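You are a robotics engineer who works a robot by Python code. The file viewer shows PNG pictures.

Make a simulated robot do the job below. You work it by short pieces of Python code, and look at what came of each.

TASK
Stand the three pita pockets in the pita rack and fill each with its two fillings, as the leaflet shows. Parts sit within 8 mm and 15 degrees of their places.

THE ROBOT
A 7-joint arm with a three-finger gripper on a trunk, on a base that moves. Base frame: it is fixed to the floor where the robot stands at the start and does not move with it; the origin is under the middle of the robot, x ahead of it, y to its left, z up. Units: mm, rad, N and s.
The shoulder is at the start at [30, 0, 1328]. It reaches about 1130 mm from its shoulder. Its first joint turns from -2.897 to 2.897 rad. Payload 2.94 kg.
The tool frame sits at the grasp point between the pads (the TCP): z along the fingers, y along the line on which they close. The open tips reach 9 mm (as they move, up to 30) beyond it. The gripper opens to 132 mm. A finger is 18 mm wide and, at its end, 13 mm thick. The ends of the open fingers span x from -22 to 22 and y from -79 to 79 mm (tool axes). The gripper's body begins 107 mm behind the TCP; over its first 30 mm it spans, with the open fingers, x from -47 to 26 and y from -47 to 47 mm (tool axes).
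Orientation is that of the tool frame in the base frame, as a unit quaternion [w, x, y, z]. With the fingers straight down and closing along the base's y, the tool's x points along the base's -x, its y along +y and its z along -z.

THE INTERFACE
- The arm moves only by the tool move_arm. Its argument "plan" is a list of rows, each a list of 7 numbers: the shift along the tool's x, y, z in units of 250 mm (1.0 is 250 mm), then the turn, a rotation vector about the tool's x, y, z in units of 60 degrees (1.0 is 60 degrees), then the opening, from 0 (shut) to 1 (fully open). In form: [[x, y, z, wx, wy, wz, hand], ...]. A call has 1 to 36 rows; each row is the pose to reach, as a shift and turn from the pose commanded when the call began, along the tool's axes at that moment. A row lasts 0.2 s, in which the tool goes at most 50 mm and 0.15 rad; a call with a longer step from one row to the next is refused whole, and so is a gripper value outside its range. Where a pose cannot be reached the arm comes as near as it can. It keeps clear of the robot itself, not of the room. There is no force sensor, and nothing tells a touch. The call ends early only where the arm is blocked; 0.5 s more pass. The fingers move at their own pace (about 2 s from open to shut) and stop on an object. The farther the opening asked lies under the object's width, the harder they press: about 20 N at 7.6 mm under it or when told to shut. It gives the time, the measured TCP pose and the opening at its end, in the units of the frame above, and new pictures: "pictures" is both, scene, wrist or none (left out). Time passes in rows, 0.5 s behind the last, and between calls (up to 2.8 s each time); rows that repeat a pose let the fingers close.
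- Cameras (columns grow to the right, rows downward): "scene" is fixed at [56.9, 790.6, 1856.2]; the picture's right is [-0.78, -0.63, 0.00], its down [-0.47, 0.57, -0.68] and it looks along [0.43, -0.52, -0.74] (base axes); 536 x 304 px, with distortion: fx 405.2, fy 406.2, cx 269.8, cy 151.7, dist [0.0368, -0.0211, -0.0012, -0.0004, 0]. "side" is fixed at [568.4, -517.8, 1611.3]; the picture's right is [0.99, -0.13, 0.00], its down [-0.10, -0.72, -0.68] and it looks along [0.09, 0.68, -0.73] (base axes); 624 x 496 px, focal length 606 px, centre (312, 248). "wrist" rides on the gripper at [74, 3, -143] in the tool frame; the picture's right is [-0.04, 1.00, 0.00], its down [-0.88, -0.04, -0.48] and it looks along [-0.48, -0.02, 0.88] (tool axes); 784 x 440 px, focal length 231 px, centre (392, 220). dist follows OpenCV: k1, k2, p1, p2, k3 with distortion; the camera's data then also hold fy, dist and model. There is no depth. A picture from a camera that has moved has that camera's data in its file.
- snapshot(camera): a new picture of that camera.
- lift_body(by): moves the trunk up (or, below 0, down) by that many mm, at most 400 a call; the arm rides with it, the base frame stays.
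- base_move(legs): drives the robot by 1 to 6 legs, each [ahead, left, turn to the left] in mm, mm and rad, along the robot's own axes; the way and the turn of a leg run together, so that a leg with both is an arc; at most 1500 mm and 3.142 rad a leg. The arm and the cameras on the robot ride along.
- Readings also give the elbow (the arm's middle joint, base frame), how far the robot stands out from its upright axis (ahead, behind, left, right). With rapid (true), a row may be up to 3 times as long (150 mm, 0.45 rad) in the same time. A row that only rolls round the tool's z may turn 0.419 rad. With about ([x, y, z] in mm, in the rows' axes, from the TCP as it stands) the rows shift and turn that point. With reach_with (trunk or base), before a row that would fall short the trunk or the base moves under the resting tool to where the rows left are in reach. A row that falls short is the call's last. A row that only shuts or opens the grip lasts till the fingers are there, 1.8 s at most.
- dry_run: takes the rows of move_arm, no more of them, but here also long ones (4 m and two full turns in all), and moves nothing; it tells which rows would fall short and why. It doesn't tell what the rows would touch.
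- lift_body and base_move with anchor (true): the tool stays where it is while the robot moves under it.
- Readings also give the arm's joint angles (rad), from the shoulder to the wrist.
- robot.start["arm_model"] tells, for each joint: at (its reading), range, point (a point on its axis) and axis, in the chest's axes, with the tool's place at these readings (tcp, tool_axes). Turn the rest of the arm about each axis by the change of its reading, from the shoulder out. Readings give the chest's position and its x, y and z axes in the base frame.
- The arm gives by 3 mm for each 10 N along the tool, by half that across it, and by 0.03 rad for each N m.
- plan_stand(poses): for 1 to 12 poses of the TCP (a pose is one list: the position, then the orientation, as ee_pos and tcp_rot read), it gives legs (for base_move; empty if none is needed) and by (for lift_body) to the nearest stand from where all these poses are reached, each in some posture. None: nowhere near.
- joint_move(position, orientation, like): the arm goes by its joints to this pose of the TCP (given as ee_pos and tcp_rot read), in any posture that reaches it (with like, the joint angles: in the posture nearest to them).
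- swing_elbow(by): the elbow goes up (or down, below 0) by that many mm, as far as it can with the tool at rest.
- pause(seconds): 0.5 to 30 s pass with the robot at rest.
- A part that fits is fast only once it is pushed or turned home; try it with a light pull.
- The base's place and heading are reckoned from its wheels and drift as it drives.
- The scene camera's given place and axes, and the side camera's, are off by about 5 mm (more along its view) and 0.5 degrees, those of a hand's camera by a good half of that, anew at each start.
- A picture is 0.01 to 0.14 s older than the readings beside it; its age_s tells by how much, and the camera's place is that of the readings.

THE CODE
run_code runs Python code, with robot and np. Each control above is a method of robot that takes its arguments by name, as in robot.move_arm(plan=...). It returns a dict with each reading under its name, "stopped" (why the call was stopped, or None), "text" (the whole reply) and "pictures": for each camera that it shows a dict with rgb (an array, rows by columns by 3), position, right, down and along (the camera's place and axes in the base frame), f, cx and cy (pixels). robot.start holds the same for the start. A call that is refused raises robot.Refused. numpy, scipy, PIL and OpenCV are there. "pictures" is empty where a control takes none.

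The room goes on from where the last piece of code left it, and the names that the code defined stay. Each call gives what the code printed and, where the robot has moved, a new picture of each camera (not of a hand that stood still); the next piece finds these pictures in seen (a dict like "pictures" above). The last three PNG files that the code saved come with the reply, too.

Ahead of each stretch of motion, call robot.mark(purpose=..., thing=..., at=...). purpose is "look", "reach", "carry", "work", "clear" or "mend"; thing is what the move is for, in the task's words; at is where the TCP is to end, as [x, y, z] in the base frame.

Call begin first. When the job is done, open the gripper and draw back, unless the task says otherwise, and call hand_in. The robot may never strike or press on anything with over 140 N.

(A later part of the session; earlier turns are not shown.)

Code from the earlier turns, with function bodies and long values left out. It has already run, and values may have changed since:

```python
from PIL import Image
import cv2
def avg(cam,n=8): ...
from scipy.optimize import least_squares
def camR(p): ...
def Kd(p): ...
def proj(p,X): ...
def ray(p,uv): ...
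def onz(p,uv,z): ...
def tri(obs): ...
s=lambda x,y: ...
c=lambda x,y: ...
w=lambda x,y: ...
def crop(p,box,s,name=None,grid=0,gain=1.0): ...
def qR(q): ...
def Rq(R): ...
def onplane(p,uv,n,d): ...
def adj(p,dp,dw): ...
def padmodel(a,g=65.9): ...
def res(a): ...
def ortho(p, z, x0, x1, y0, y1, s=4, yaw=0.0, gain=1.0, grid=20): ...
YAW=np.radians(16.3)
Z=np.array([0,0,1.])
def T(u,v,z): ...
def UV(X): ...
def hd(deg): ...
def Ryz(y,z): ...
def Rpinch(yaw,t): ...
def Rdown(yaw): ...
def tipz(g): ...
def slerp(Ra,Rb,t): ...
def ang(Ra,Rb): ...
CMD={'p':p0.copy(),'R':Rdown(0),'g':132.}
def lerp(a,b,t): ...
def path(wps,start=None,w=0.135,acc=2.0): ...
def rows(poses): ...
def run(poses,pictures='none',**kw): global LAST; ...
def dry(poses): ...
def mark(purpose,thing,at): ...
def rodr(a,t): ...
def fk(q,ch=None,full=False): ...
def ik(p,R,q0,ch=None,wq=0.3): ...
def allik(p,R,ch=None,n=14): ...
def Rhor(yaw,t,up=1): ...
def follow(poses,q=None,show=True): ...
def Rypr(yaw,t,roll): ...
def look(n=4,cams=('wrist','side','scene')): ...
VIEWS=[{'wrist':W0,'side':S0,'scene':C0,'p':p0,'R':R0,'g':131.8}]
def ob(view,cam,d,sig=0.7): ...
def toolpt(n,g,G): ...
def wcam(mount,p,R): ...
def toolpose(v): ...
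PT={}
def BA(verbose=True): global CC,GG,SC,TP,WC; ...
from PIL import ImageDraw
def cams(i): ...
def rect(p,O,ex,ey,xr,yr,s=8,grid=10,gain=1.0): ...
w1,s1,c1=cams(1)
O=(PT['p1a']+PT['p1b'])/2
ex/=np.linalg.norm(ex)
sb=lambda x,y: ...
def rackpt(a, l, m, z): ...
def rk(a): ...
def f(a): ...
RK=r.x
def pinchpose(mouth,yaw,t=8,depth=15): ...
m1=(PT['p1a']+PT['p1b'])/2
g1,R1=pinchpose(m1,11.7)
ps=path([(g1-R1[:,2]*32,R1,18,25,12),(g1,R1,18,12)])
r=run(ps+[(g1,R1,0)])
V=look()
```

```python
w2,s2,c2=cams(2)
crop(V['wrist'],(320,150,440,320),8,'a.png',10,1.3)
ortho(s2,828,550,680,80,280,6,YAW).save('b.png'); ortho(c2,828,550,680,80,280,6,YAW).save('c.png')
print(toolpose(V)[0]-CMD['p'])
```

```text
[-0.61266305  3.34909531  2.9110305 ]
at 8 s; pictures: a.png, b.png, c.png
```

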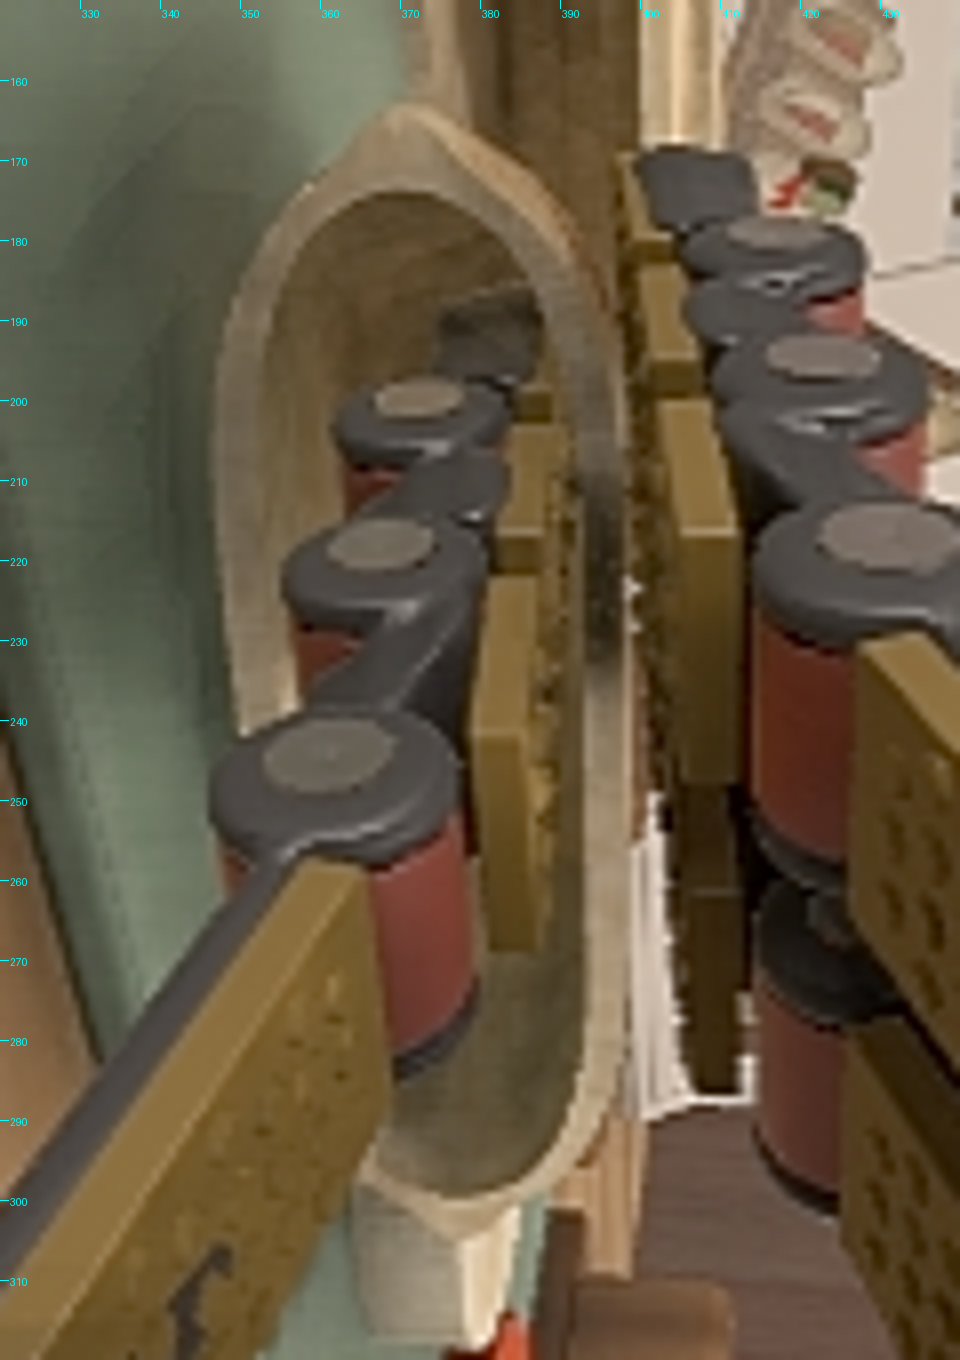

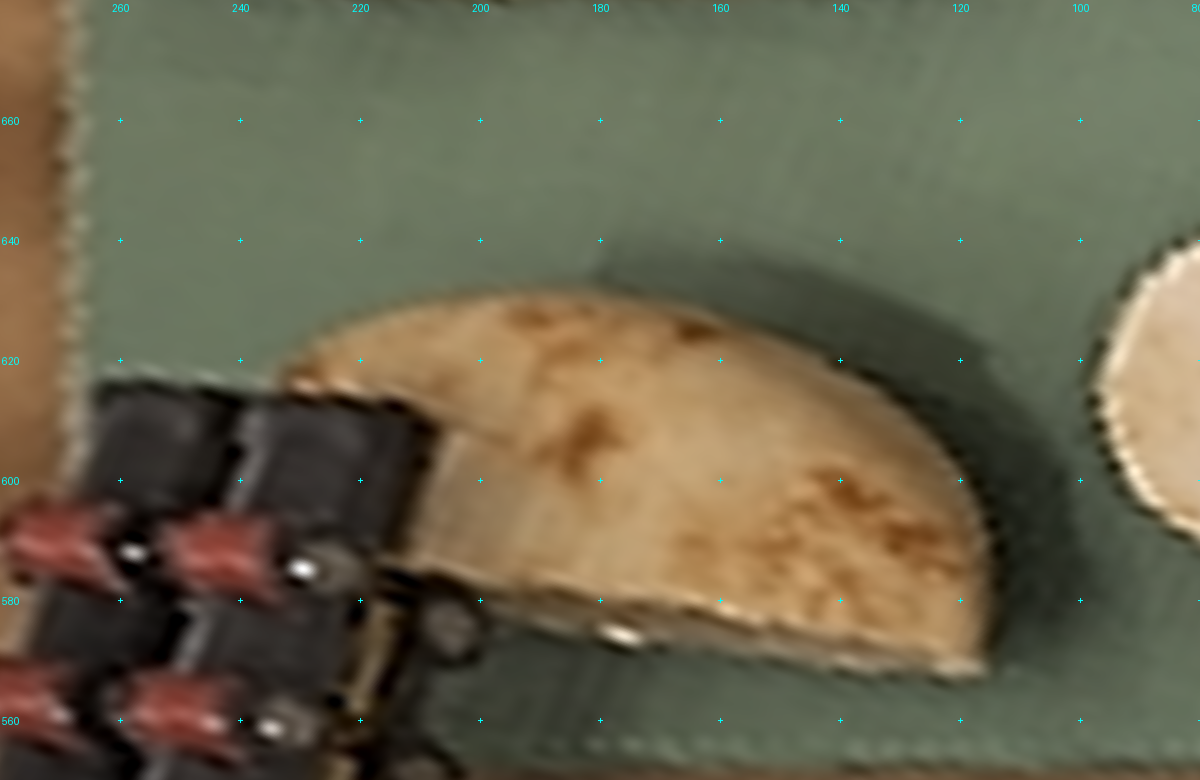

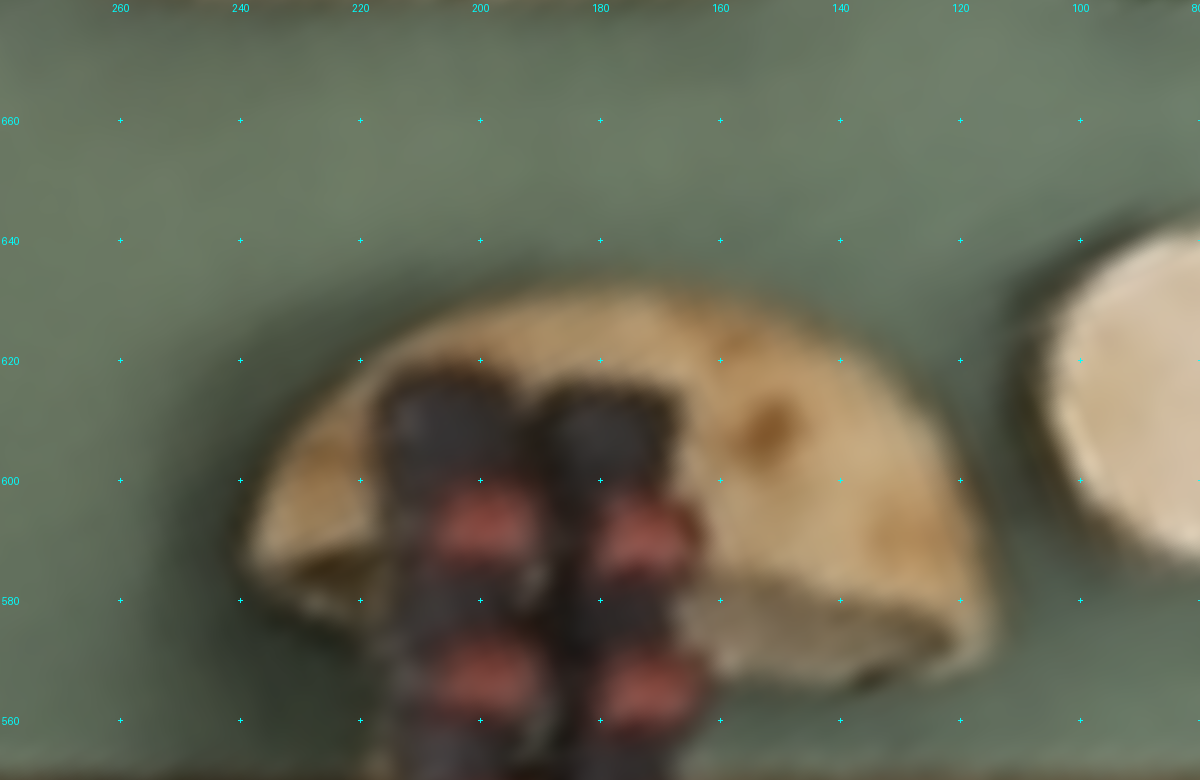

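```python
def oc(cam,u,v,z): return proj(cam,T(u,v,z))[0]
Xa,e1=tri([(w2,np.array([378.5,304.3])),(s2,oc(s2,568.5,117,828)),(c2,oc(c2,571,115,828))])
Xb,e2=tri([(w2,np.array([370.3,163.7])),(c2,oc(c2,586,238,828))])
tp,tR=toolpose(V)
A=tR.T@(Xa-tp);B=tR.T@(Xb-tp); print(UV(Xa),UV(Xb),e1,e2,A,B,np.linalg.norm(A-B))
def slot(k,l=0,m=0,z=811): return rackpt(RK,l,(1-k)*60+m,z)   # k=0 left(+v), 2 right
RYAW=RK[2]
def pita_in_tool(A,B,lean=0):
    ex=(B-A)/np.linalg.norm(B-A); ez=np.array([0,np.sin(np.radians(lean)),np.cos(np.radians(lean))]); ez-=ex*(ez@ex); ez/=np.linalg.norm(ez)
    return (A+B)/2,np.stack([ex,np.cross(ez,ex),ez],1)
def tool_for(objp,objR,inp,inR):
    R=objR@inR.T; return objp-R@inp,R
ip,iR=pita_in_tool(A,B)
hov,Rh=tool_for(slot(2,z=865+48),Rdown(RYAW),ip,iR); print(UV(hov),Rh.round(3))
ps=path([(CMD['p']+Z*45+hd(12)*8,CMD['R'],0,20,25),(T(625,-60,955),Rypr(10,52,40),0,42,120),(hov+Z*25,Rh,0,42,20),(hov,Rh,0,20)])
follow(ps); dry(ps);
```

```text
[569.95219884 116.54480184 830.54983254] [583.89799064 241.37865537 834.89683178] [array([-1.5,  1.9]), array([ 0.7, -1.1]), array([0.1, 0. ])] [array([-0., -0.]), array([ 0., -0.])] [-92.20738858 -20.00365838  -1.25063744] [ 33.31745976 -14.60744618   2.10582476] 125.68560974244984
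[ 638.38055994 -238.662658    914.23289897] [[-0.966 -0.257 -0.026]
 [-0.257  0.966 -0.006]
 [ 0.027  0.001 -1.   ]]
tip [607. 203. 848.] wrist [241. 306. 889.] [-0.96  0.8   1.42  0.89  0.75 -1.41  1.55] 0.0
tip [609. 203. 863.] wrist [243. 307. 903.] [-0.95  0.75  1.43  0.92  0.75 -1.4   1.55] 0.0
tip [614. 196. 884.] wrist [251. 300. 930.] [-0.92  0.66  1.44  1.    0.72 -1.38  1.52] 0.0
tip [618. 168. 894.] wrist [270. 266. 964.] [-0.82  0.54  1.45  1.12  0.59 -1.31  1.45] 0.0
tip [622. 138. 900.] wrist [290. 234. 994.] [-0.72  0.45  1.44  1.23  0.45 -1.22  1.37] 0.0
tip [625. 107. 905.] wrist [ 312.  204. 1024.] [-0.61  0.37  1.42  1.33  0.33 -1.12  1.28] 0.0
tip [628.  77. 910.] wrist [ 336.  177. 1053.] [-0.51  0.3   1.38  1.4   0.23 -1.    1.19] 0.0
tip [631.  46. 915.] wrist [ 361.  153. 1081.] [-0.41  0.25  1.33  1.46  0.14 -0.87  1.09] 0.0
tip [634.  16. 920.] wrist [ 387.  129. 1107.] [-0.33  0.22  1.27  1.5   0.05 -0.72  1.  ] 0.0
tip [636. -14. 923.] wrist [ 415.  107. 1130.] [-0.25  0.2   1.22  1.51 -0.04 -0.58  0.93] 0.0
tip [638. -42. 926.] wrist [ 444.   84. 1150.] [-0.19  0.2   1.16  1.51 -0.16 -0.43  0.89] 0.0
tip [639. -70. 927.] wrist [ 473.   63. 1168.] [-0.13  0.24  1.07  1.51 -0.34 -0.3   0.91] 0.0
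tip [640. -96. 927.] wrist [ 503.   42. 1182.] [-0.08  0.35  0.88  1.58 -0.6  -0.21  1.03] 0.0
tip [ 640. -121.  926.] wrist [ 533.   23. 1192.] [-0.03  0.56  0.53  1.74 -0.95 -0.16  1.24] 0.0
tip [ 640. -145.  924.] wrist [ 564.    4. 1200.] [ 0.    0.82  0.06  1.93 -1.67 -0.13  1.83] 0.0
tip [ 639. -167.  921.] wrist [ 594.  -12. 1205.] [ 0.03  0.9  -0.06  1.91 -2.54 -0.2   2.57] 0.0
tip [ 639. -190.  918.] wrist [ 625.  -26. 1208.] [ 0.06  0.99 -0.18  1.88 -2.86 -0.33  2.77] 0.8
tip [ 638. -213.  916.] wrist [ 655.  -38. 1209.] [ 0.1   1.02 -0.18  1.81 -2.86 -0.43  2.64] 21.6
tip [ 638. -236.  909.] wrist [ 684.  -47. 1202.] [ 0.14  1.06 -0.18  1.74 -2.86 -0.5   2.51] 44.4
tip [ 638. -239.  894.] wrist [ 687.  -48. 1187.] [ 0.14  1.09 -0.18  1.73 -2.86 -0.49  2.5 ] 45.9
tip [ 638. -239.  889.] wrist [ 687.  -48. 1182.] [ 0.14  1.1  -0.18  1.72 -2.86 -0.49  2.5 ] 45.5
would fall short: row 18, 19, 20, 21 (row 18: joint 5 at its end (1 is at the shoulder); short by 13.0 mm and 0.087 rad; another posture of the arm reaches the last pose; with reach_with the robot looks for a place from which the rows are in reach)
at 8 s; pictures: scene, wrist, side
```

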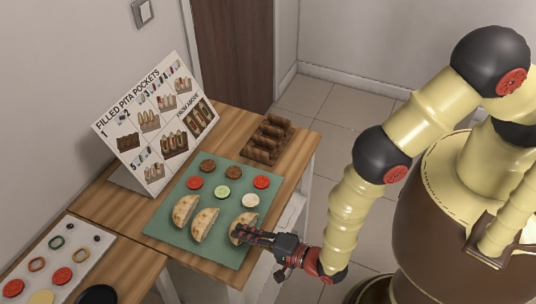

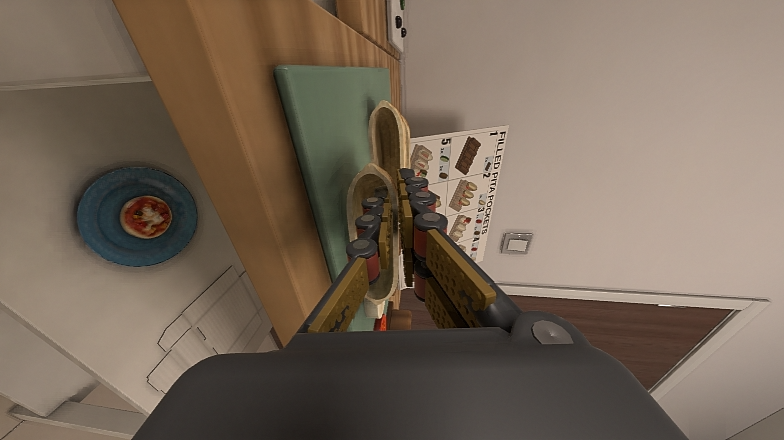

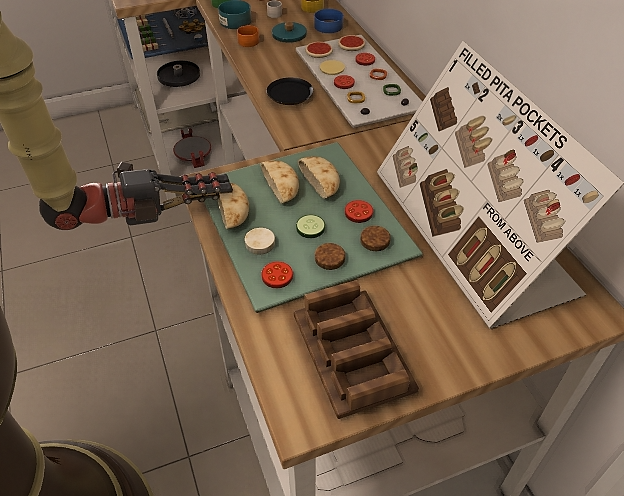

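```python
def az(p): return np.degrees(np.arctan2(p[1]-2,p[0]-29))
def inplane(p,t,roll): return Rypr(az(p),t,roll)
a=T(620,10,945); b=T(634,-140,945)
ps=path([(CMD['p']+Z*45+hd(12)*8,CMD['R'],0,20,25),(a,inplane(a,36,55),0,42,60),(b,inplane(b,70,15),0,42,60),(hov+Z*22,Rh,0,42,18),(hov,Rh,0,20)])
follow(ps); dry(ps);
```

```text
tip [607. 203. 848.] wrist [241. 306. 889.] [-0.96  0.8   1.42  0.89  0.75 -1.41  1.55] 0.0
tip [609. 203. 863.] wrist [243. 307. 904.] [-0.95  0.75  1.43  0.92  0.75 -1.4   1.55] 0.0
tip [614. 196. 884.] wrist [251. 300. 929.] [-0.92  0.66  1.44  1.    0.72 -1.39  1.52] 0.0
tip [619. 167. 896.] wrist [270. 265. 961.] [-0.82  0.55  1.45  1.12  0.58 -1.33  1.45] 0.0
tip [624. 137. 903.] wrist [291. 230. 990.] [-0.71  0.46  1.45  1.22  0.43 -1.26  1.36] 0.0
tip [628. 106. 909.] wrist [ 313.  198. 1018.] [-0.59  0.38  1.43  1.32  0.3  -1.17  1.26] 0.0
tip [632.  75. 916.] wrist [ 336.  169. 1047.] [-0.49  0.31  1.39  1.39  0.18 -1.06  1.16] 0.0
tip [636.  44. 922.] wrist [ 360.  142. 1074.] [-0.39  0.26  1.34  1.45  0.07 -0.93  1.07] 0.0
tip [639.  15. 925.] wrist [ 386.  118. 1100.] [-0.3   0.22  1.29  1.49 -0.02 -0.79  0.98] 0.0
tip [641. -13. 927.] wrist [ 412.   98. 1123.] [-0.23  0.2   1.24  1.5  -0.11 -0.64  0.92] 0.0
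tip [642. -40. 926.] wrist [ 440.   80. 1144.] [-0.18  0.21  1.18  1.5  -0.2  -0.48  0.88] 0.0
tip [642. -66. 925.] wrist [ 469.   66. 1161.] [-0.13  0.23  1.11  1.49 -0.31 -0.33  0.86] 0.0
tip [642. -92. 923.] wrist [ 499.   53. 1176.] [-0.1   0.3   0.99  1.5  -0.45 -0.19  0.9 ] 0.0
tip [ 642. -118.  922.] wrist [ 530.   40. 1188.] [-0.07  0.47  0.7   1.63 -0.68 -0.11  1.  ] 0.0
tip [ 642. -143.  920.] wrist [ 561.   24. 1197.] [-0.03  0.84  0.02  1.96 -1.26 -0.05  1.46] 0.0
tip [ 641. -167.  918.] wrist [ 592.    7. 1202.] [-0.    0.92 -0.1   1.94 -2.85 -0.14  2.92] 0.0
tip [ 640. -190.  916.] wrist [ 622.  -12. 1205.] [ 0.05  0.99 -0.18  1.9  -2.86 -0.27  2.79] 11.8
tip [ 639. -212.  913.] wrist [ 651.  -30. 1206.] [ 0.09  1.02 -0.18  1.83 -2.86 -0.39  2.65] 25.7
tip [ 638. -234.  909.] wrist [ 680.  -45. 1202.] [ 0.13  1.06 -0.18  1.75 -2.86 -0.49  2.52] 42.9
tip [ 638. -239.  894.] wrist [ 687.  -48. 1187.] [ 0.14  1.09 -0.18  1.73 -2.86 -0.49  2.5 ] 45.9
tip [ 638. -239.  889.] wrist [ 687.  -48. 1182.] [ 0.14  1.1  -0.18  1.72 -2.86 -0.49  2.5 ] 45.5
would fall short: row 16, 17, 18, 19, 20, 21 (row 16: the arm can't take that pose from this posture; short by 23.0 mm and 0.122 rad; another posture of the arm reaches the last pose; with reach_with the robot looks for a place from which the rows are in reach)
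at 8 s; pictures: scene, wrist, side
```

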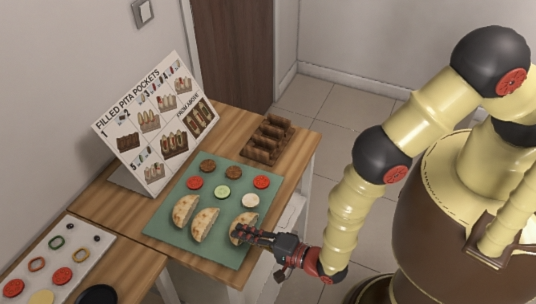

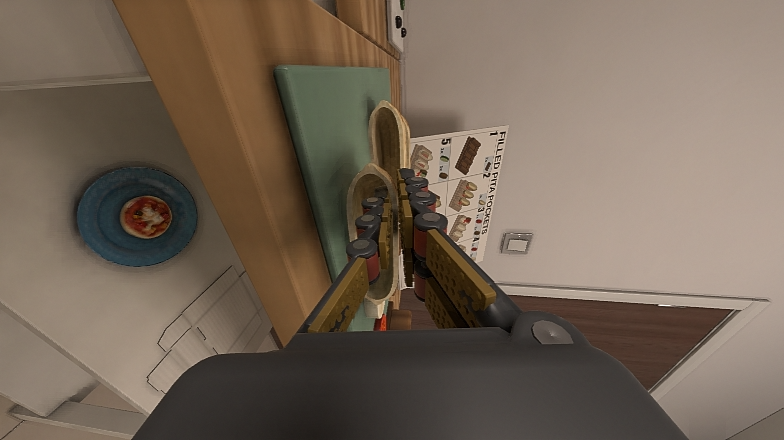

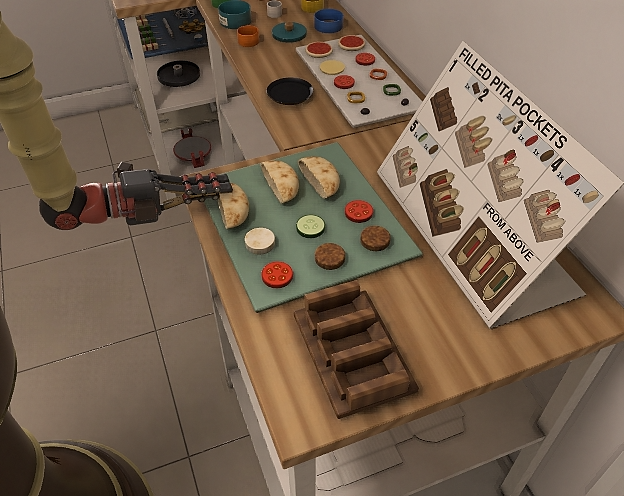

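```python
def bez(P,t):
    P=[np.array(x,float) for x in P]
    while len(P)>1: P=[a+(b-a)*t for a,b in zip(P,P[1:])]
    return P[0]
def sm(x): x=np.clip(x,0,1); return x*x*(3-2*x)
def swing(ctrl,Rflat,Rvert,gaps,rev=False,n=40,speed=42,s0=0.08,s1=0.92):
    """ctrl: Bezier points from the flat-hand end to the fingers-down end"""
    z=Rflat[:,2]; yaw0=np.degrees(np.arctan2(z[1],z[0])); t0=np.degrees(-np.arcsin(z[2]))
    zz=Rypr(yaw0,t0,0).T@Rflat; r0=np.degrees(np.arctan2(zz[1,0],zz[0,0]))
    pe=np.array(ctrl[-1]); zz=Rypr(az(pe),90,0).T@Rvert; r1=np.degrees(np.arctan2(zz[1,0],zz[0,0])); dR=Rypr(az(pe),90,r1).T@Rvert
    S=np.linspace(0,1,200); PP=np.array([bez(ctrl,s) for s in S]); L=np.r_[0,np.cumsum(np.linalg.norm(np.diff(PP,axis=0),axis=1))]; L/=L[-1]
    out=[]
    for s in np.linspace(0,1,n+1):
        p=bez(ctrl,np.interp(s,L,S)); f=np.clip((s-s0)/(s1-s0),0,1); f=0.7*f+0.3*sm(f)
        wgt=sm(f/0.5); yaw=yaw0*(1-wgt)+az(p)*wgt
        R=Rypr(yaw,t0+(90-t0)*f,r0+(r1-r0)*f)@slerp(np.eye(3),dR,sm((f-0.8)/0.2))
        out.append((p,R,gaps[0]+(gaps[1]-gaps[0])*s,speed,0))
    return out[::-1][1:] if rev else out[1:]
c0=CMD['p'].copy()
ps=path(swing([c0,c0+Z*110,T(620,0,960),hov+Z*60,hov],CMD['R'],Rh,(0,0)),w=0.13)
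follow(ps); dry(ps);
```

```text
tip [606. 202. 854.] wrist [240. 305. 895.] [-0.95  0.78  1.43  0.91  0.75 -1.41  1.55] 0.0
tip [608. 190. 882.] wrist [246. 294. 925.] [-0.92  0.67  1.45  0.99  0.72 -1.4   1.54] 0.0
tip [612. 169. 901.] wrist [260. 271. 966.] [-0.85  0.53  1.45  1.14  0.64 -1.33  1.45] 0.0
tip [615. 148. 912.] wrist [276. 246. 997.] [-0.77  0.44  1.44  1.25  0.53 -1.26  1.35] 0.0
tip [617. 128. 918.] wrist [ 293.  221. 1023.] [-0.68  0.36  1.42  1.33  0.41 -1.18  1.26] 0.0
tip [620. 109. 923.] wrist [ 311.  198. 1047.] [-0.6   0.3   1.4   1.41  0.3  -1.1   1.16] 0.0
tip [622.  90. 926.] wrist [ 329.  178. 1069.] [-0.52  0.26  1.36  1.46  0.19 -1.    1.07] 0.0
tip [624.  71. 929.] wrist [ 348.  160. 1090.] [-0.45  0.22  1.32  1.51  0.11 -0.9   0.97] 0.0
tip [625.  51. 931.] wrist [ 368.  145. 1110.] [-0.39  0.19  1.28  1.54  0.05 -0.78  0.87] 0.0
tip [627.  29. 932.] wrist [ 389.  133. 1129.] [-0.34  0.18  1.23  1.55  0.01 -0.65  0.77] 0.0
tip [628.   7. 933.] wrist [ 411.  123. 1148.] [-0.3   0.17  1.18  1.56 -0.01 -0.52  0.66] 0.0
tip [630. -17. 933.] wrist [ 436.  113. 1166.] [-0.26  0.18  1.13  1.55 -0.02 -0.38  0.55] 0.0
tip [631. -41. 933.] wrist [ 464.  103. 1181.] [-0.22  0.2   1.08  1.53 -0.02 -0.23  0.43] 0.0
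tip [632. -65. 933.] wrist [ 493.   90. 1194.] [-0.18  0.23  1.04  1.49 -0.05 -0.08  0.33] 0.0
tip [633. -91. 932.] wrist [ 525.   75. 1205.] [-0.14  0.26  1.01  1.42  0.04  0.07  0.12] 0.0
tip [ 633. -118.  931.] wrist [ 559.   56. 1212.] [-0.09  0.32  0.95  1.36  0.01  0.22  0.02] 0.0
tip [ 634. -146.  928.] wrist [ 596.   35. 1217.] [-0.05  0.39  0.89  1.29  0.    0.38 -0.1 ] 0.0
tip [ 634. -175.  924.] wrist [ 634.   11. 1217.] [-0.01  0.49  0.83  1.21 -0.    0.54 -0.21] 0.0
tip [ 635. -210.  916.] wrist [ 674.  -21. 1209.] [ 0.04  0.6   0.75  1.11 -0.01  0.7  -0.32] 0.0
tip [ 637. -235.  899.] wrist [ 685.  -45. 1192.] [ 0.08  0.67  0.73  1.06 -0.01  0.71 -0.33] 0.0
tip [ 638. -239.  889.] wrist [ 687.  -48. 1182.] [ 0.08  0.69  0.73  1.04 -0.01  0.7  -0.33] 0.0
every row is in reach
at 8 s; pictures: scene, wrist, side
```

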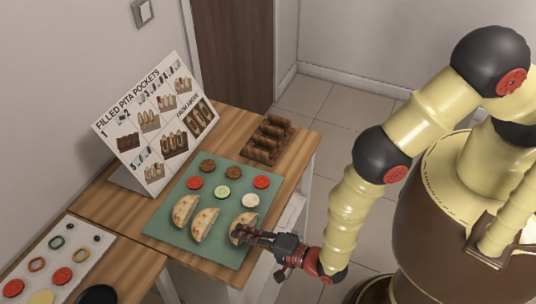

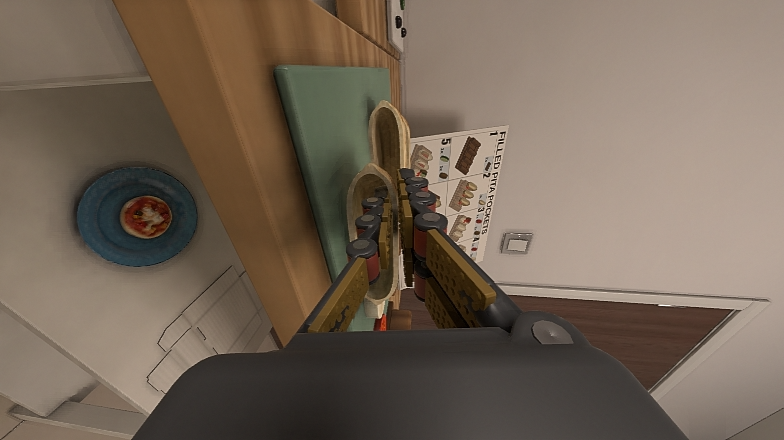

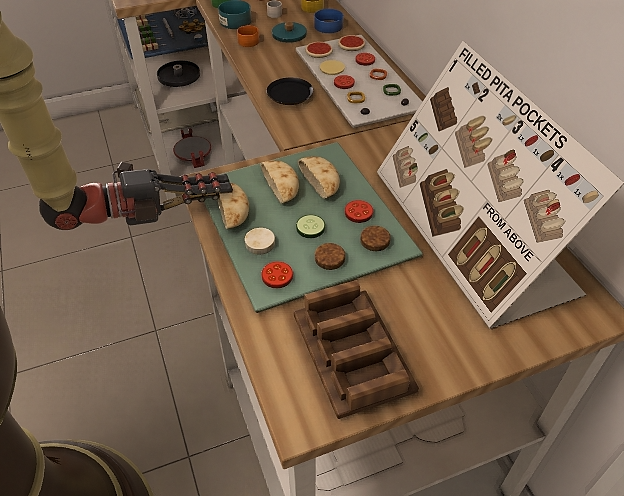

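```python
mark('carry','first pita pocket',hov)
r=run(ps)
V=look()
crop(V['wrist'],(280,80,560,330),5,'a.png',20,1.3)
crop(V['side'],(270,250,450,430),7,'b.png',10,1.3)
crop(V['scene'],(225,50,345,180),9,'c.png',10,1.3)
```

```text
21 rows t 12.9 uvz [ 636.9 -238.8  917.8] err [-1.4 -0.6  3.6] [0.    0.001 0.004] gap 4.4 q [0.075, 0.686, 0.696, 1.115, -0.012, 0.663, -0.332] stop None
at 13 s; pictures: scene, wrist, side, a.png, b.png, c.png
```

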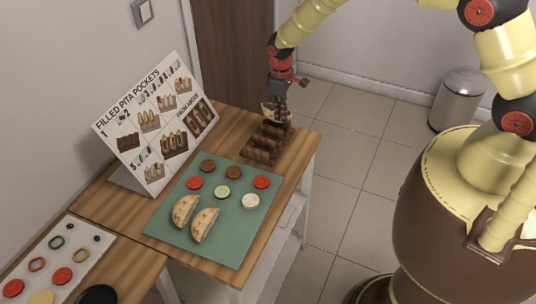

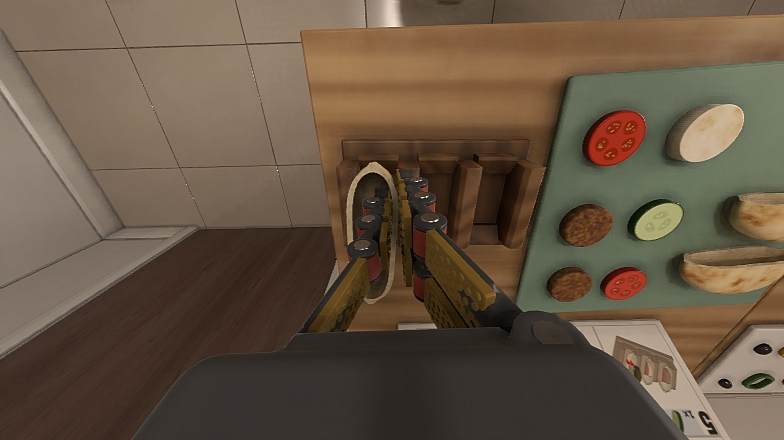

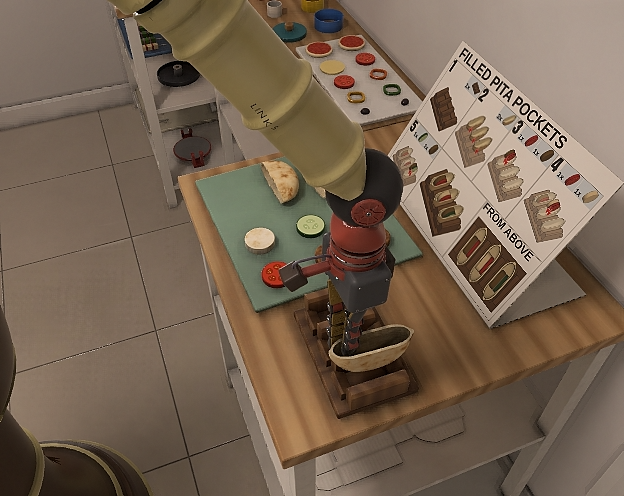

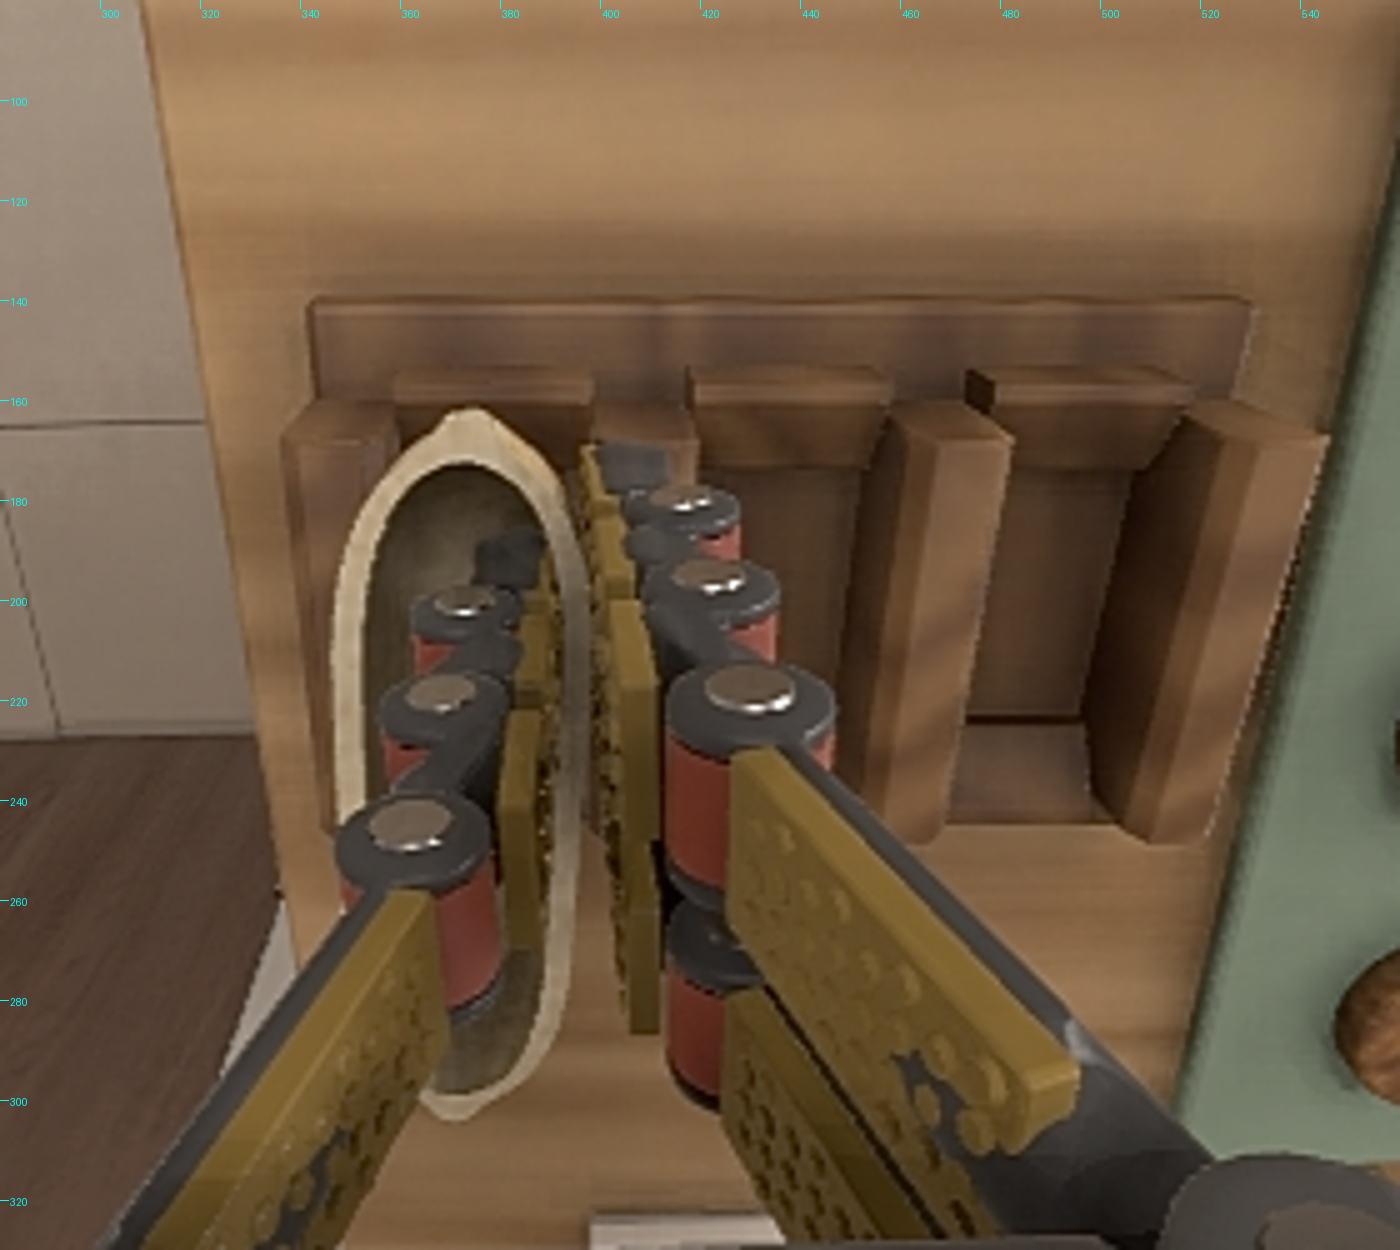

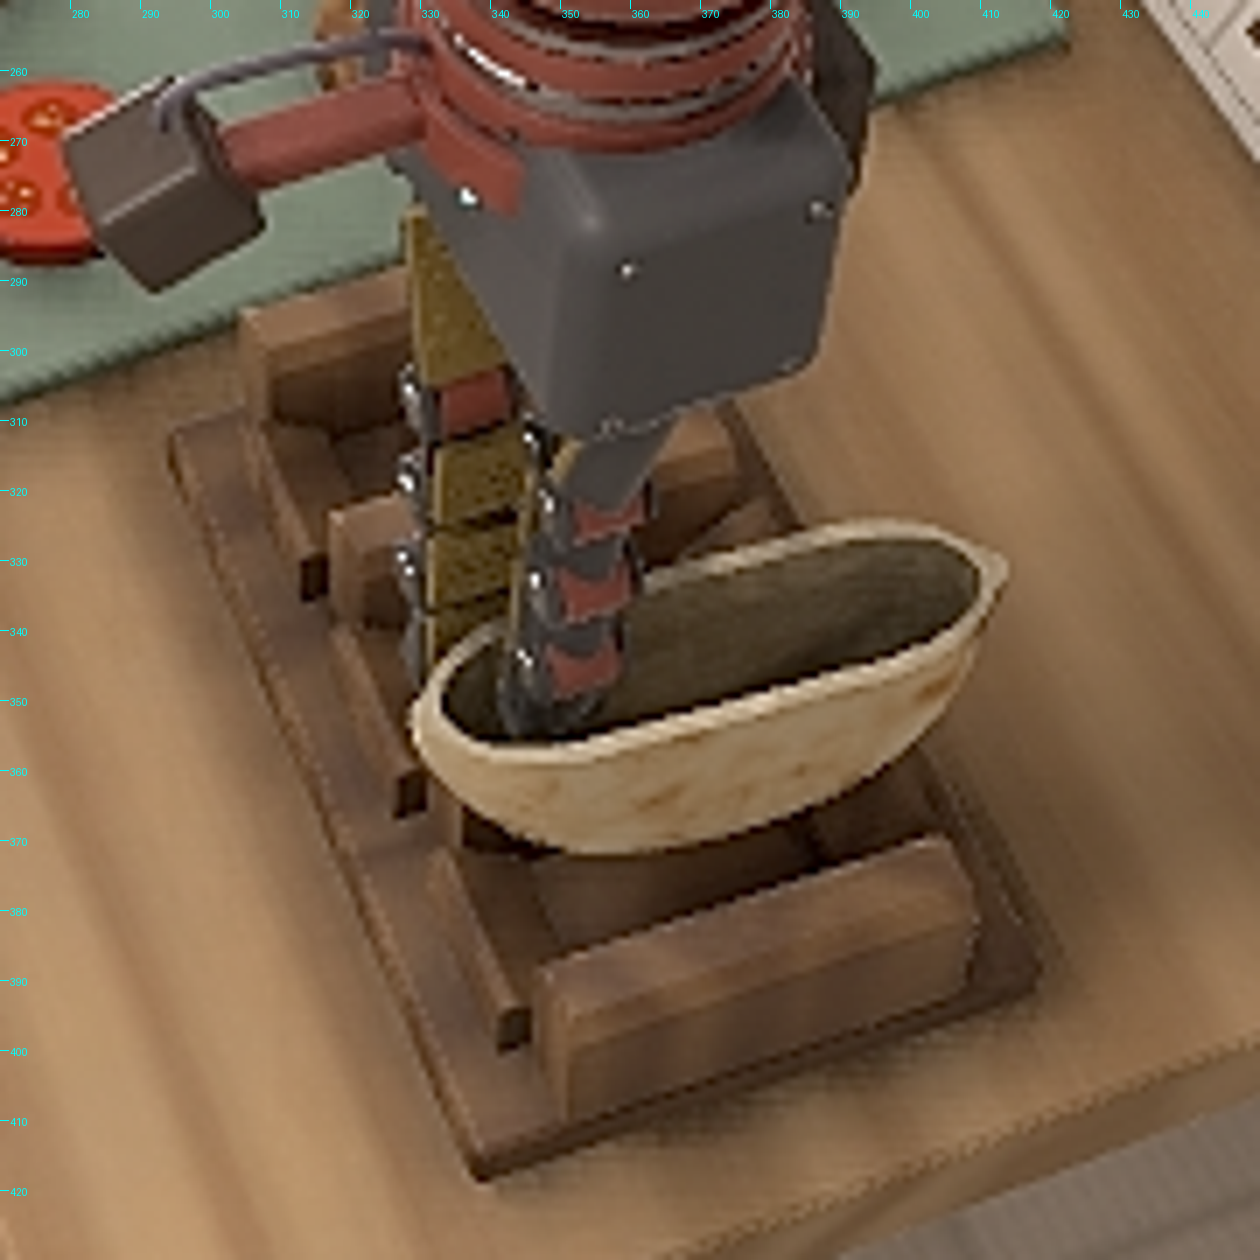

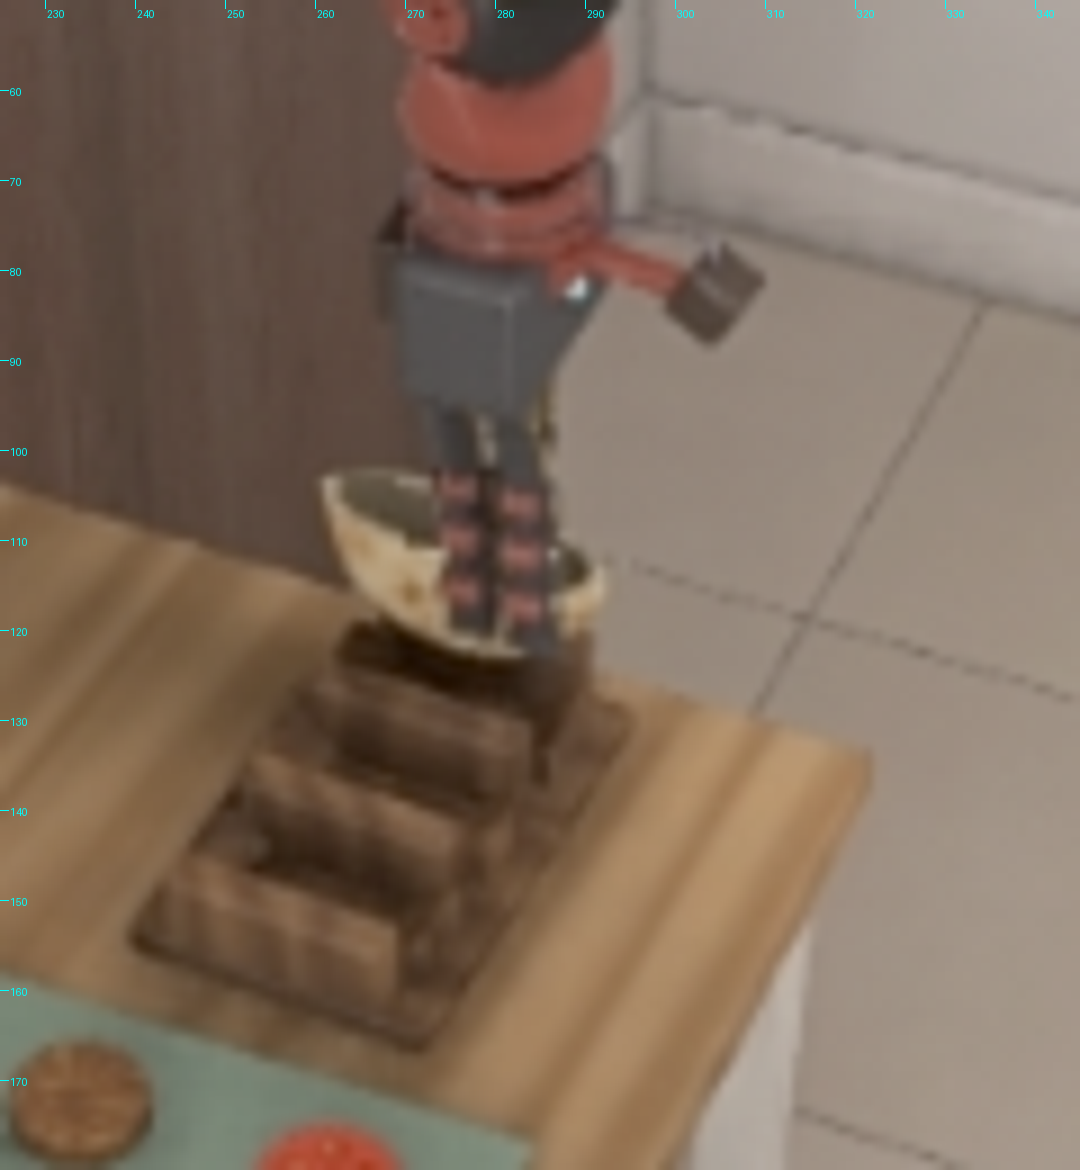

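```python
crop(V['wrist'],(505,60,784,325),5,'a.png',20,1.2)
crop(V['wrist'],(330,130,555,260),7,'b.png',10,1.7)
```

```text
at 13 s; pictures: a.png, b.png
```

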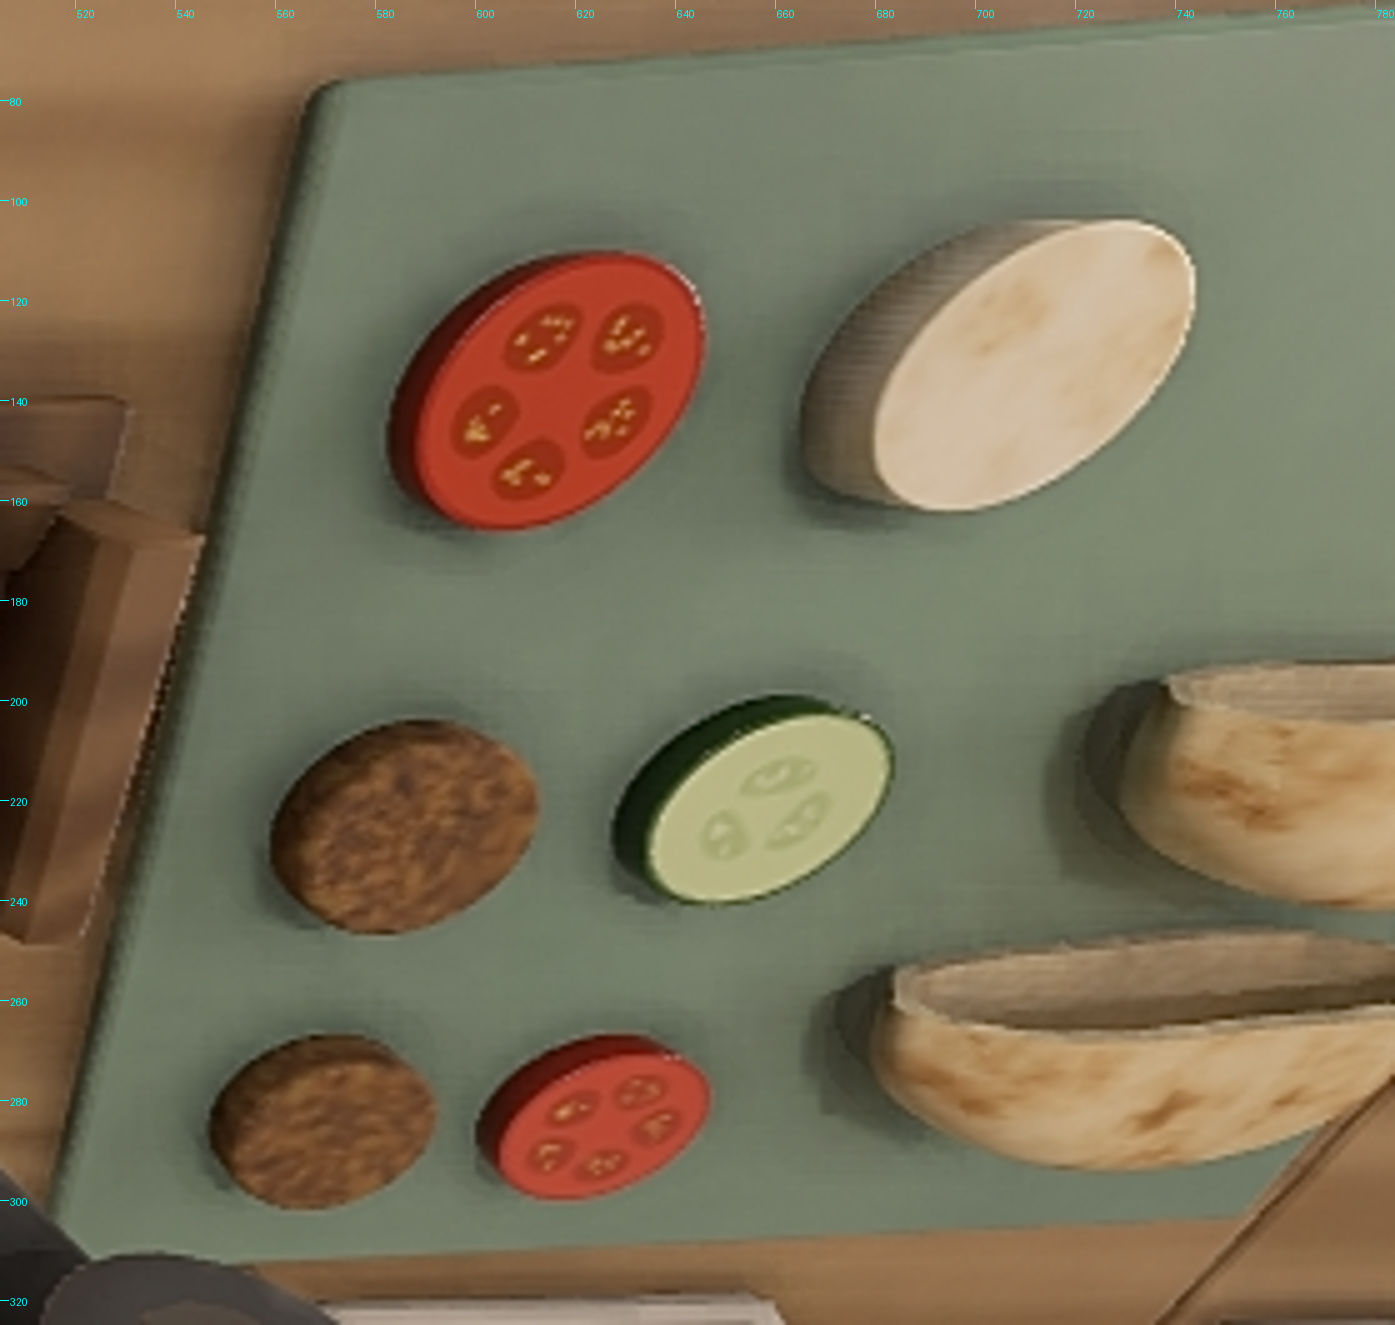

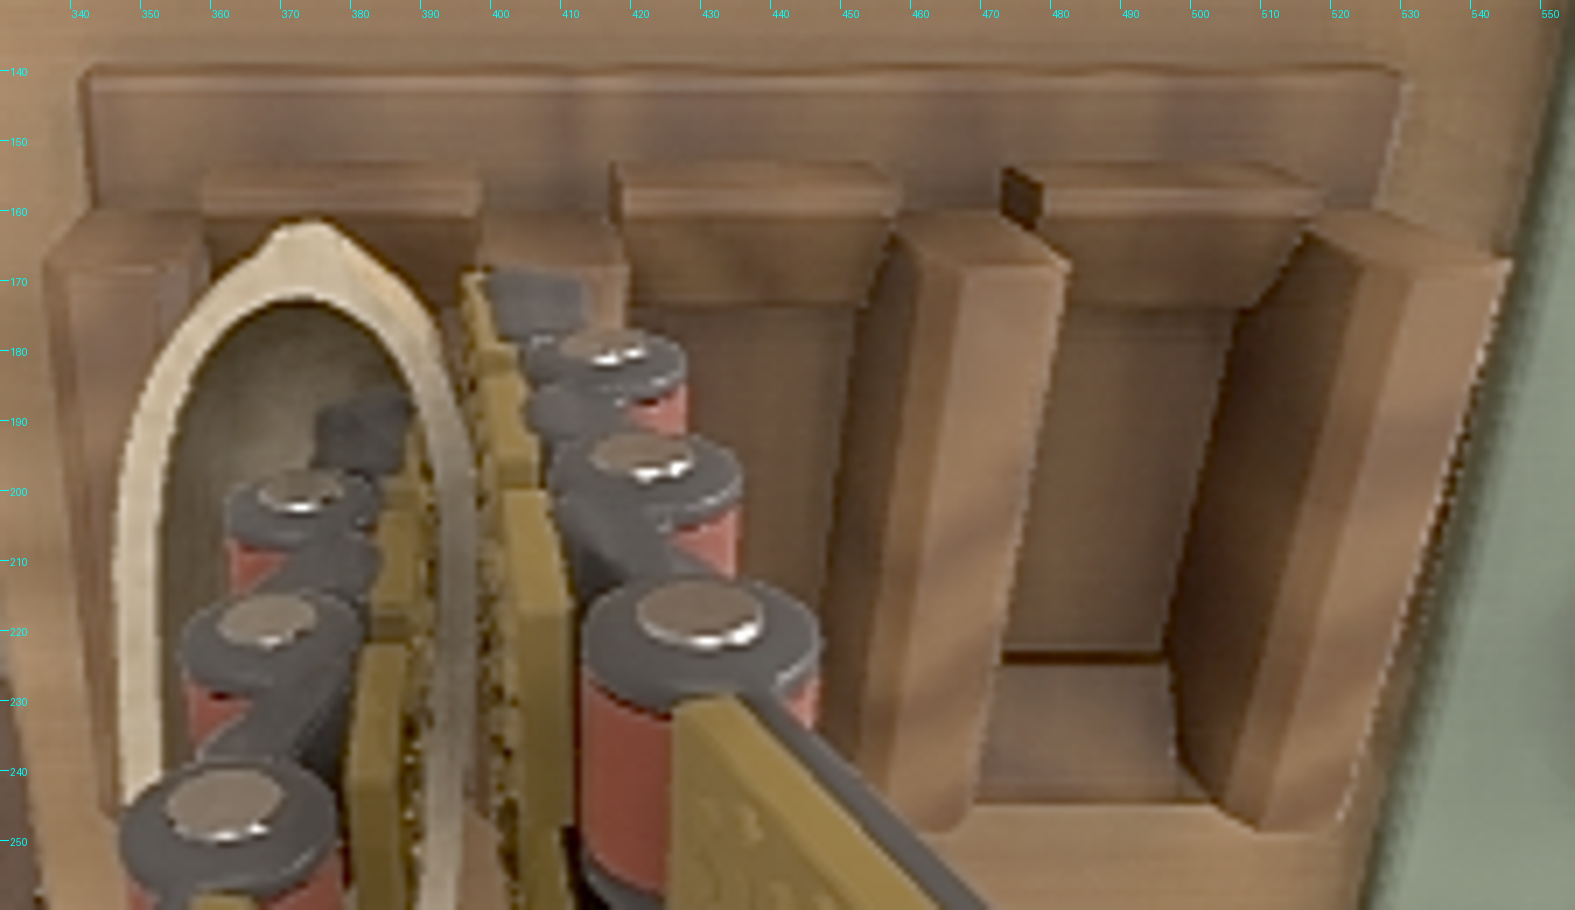

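```python
ob(3,'wrist',{'tom1':(616.9,139.5),'cuc':(658.4,222.2),'tom2':(625.8,285.8),'cheese':(710.5,134.7)},0.6)
ob(3,'wrist',{'rackA':(530.5,141.5),'rackD':(342.8,141.5),'p2a':(739.5,197.5),'p3a':(684.5,258.5),'lBR':(398,323.5),'matA':(571,78.5)},1.2)
ob(3,'wrist',{'w0f':(531.9,167.7),'w0b':(511.1,248.6),'w1f':(467.7,168),'w1b':(456,248.5)},0.7)
ob(0,'side',{'w0f':sb(178,243),'w0b':sb(592,125),'w1f':sb(280,476),'w1b':sb(707,343)},0.7)
ob(3,'wrist',{'@T1+':(362,244.5),'@T2+':(368.2,218),'@T3+':(373,199.5),'@A1+':(430,217.3),'@A2+':(422,194.8),'@A3+':(416.3,179.2),'@At+':(396.3,169)},1.0)
ob(3,'scene',{'@B1c':(275.7,104),'@B2c':(276,110),'@B3c':(276.3,115.7),'@A1c':(282.7,105.7),'@A2c':(283,111.6),'@A3c':(283.2,117.5)},1.5)
ob(3,'side',{'@T1+':(347.8,322),'@T2+':(346.3,334),'@T3+':(344.7,345),'@A1+':(328.3,305.5),'@A2+':(328,318),'@A3+':(328,330.5)},1.0)
ob(3,'wrist',{'h1a':(374.6,161.7),'h1b':(370.5,303.5)},0.7); ob(3,'side',{'h1a':(329,352.3),'h1b':(413.7,330.8)},0.7); ob(3,'scene',{'h1a':(292,113.5),'h1b':(260.8,103.3)},0.7)
ob(2,'wrist',{'p2b':(384,100.3)},0.8)
ob(2,'side',{'@B1-':(189.3,191.7),'@B2-':(203.4,190.4),'@B3-':(217.4,189.3),'@T1-':(188.3,201.2),'@T2-':(202,199.5),'@T3-':(215.6,197.3)},0.7)
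BA()
```

```text
cams [[-0.1173 -2.7924 -4.456   0.0011  0.0013  0.0027]
 [-4.6109  0.1624  1.9322  0.0001 -0.0048 -0.0081]
 [-3.0272 -1.6534 -1.061   0.0007  0.0004  0.0031]]
G [ 13.  -82.7 -56.5 -30.2  11.   12.9   8.9  -1.    0.4]
views [[ 0.403  0.563  0.311 -0.001 -0.    -0.   ]
 [-0.102 -0.036 -0.452  0.001  0.001 -0.   ]
 [ 0.513 -0.254  0.19  -0.    -0.    -0.   ]
 [-0.65  -0.153  0.032  0.    -0.     0.002]]
outl [] rms 0.5671398236006449
cheese [617.3  74.3 822.6]; cuc [717.4  74.9 816.7]; fal1 [717.4 -10.3 821.1]; fal2 [811.4  -3.1 820.8]; h1a [ 602.3 -249.3  913.8]; h1b [ 725.8 -265.1  914. ]; lBL [909.7 173.1 803.6]; lBR [ 894.3 -247.   801.6]; lTL [1058.4  166.2 1063.5]; lTR [1043.4 -253.  1063.3]; matA [559.2 -63.7 804.8]; matB [875.  -63.4 805.3]; matC [876.  293.1 807.3]; matD [559.  293.2 806.8]; p1a [585.8 142.4 826.8]; p1b [595.7 266.1 829. ]; p2a [688.2 142.9 823.2]; p2b [691.6 266.  828.9]; p3a [769.2 123.4 823.2]; p3b [764.3 245.2 827.7]; rackA [614.  -94.5 810.5]; rackB [ 740.3 -102.1  809.3]; rackD [ 601.6 -290.4  806.9]; tom1 [617.1 -10.5 816.7]; tom2 [817.8  74.9 816.6]; w0b [ 720.3 -114.6  850. ]; w0f [ 631.7 -108.5  847.7]; w1b [ 714.4 -175.7  852.9]; w1f [ 627.4 -169.   849.2];
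at 13 s; pictures: none, as the robot has not moved
```

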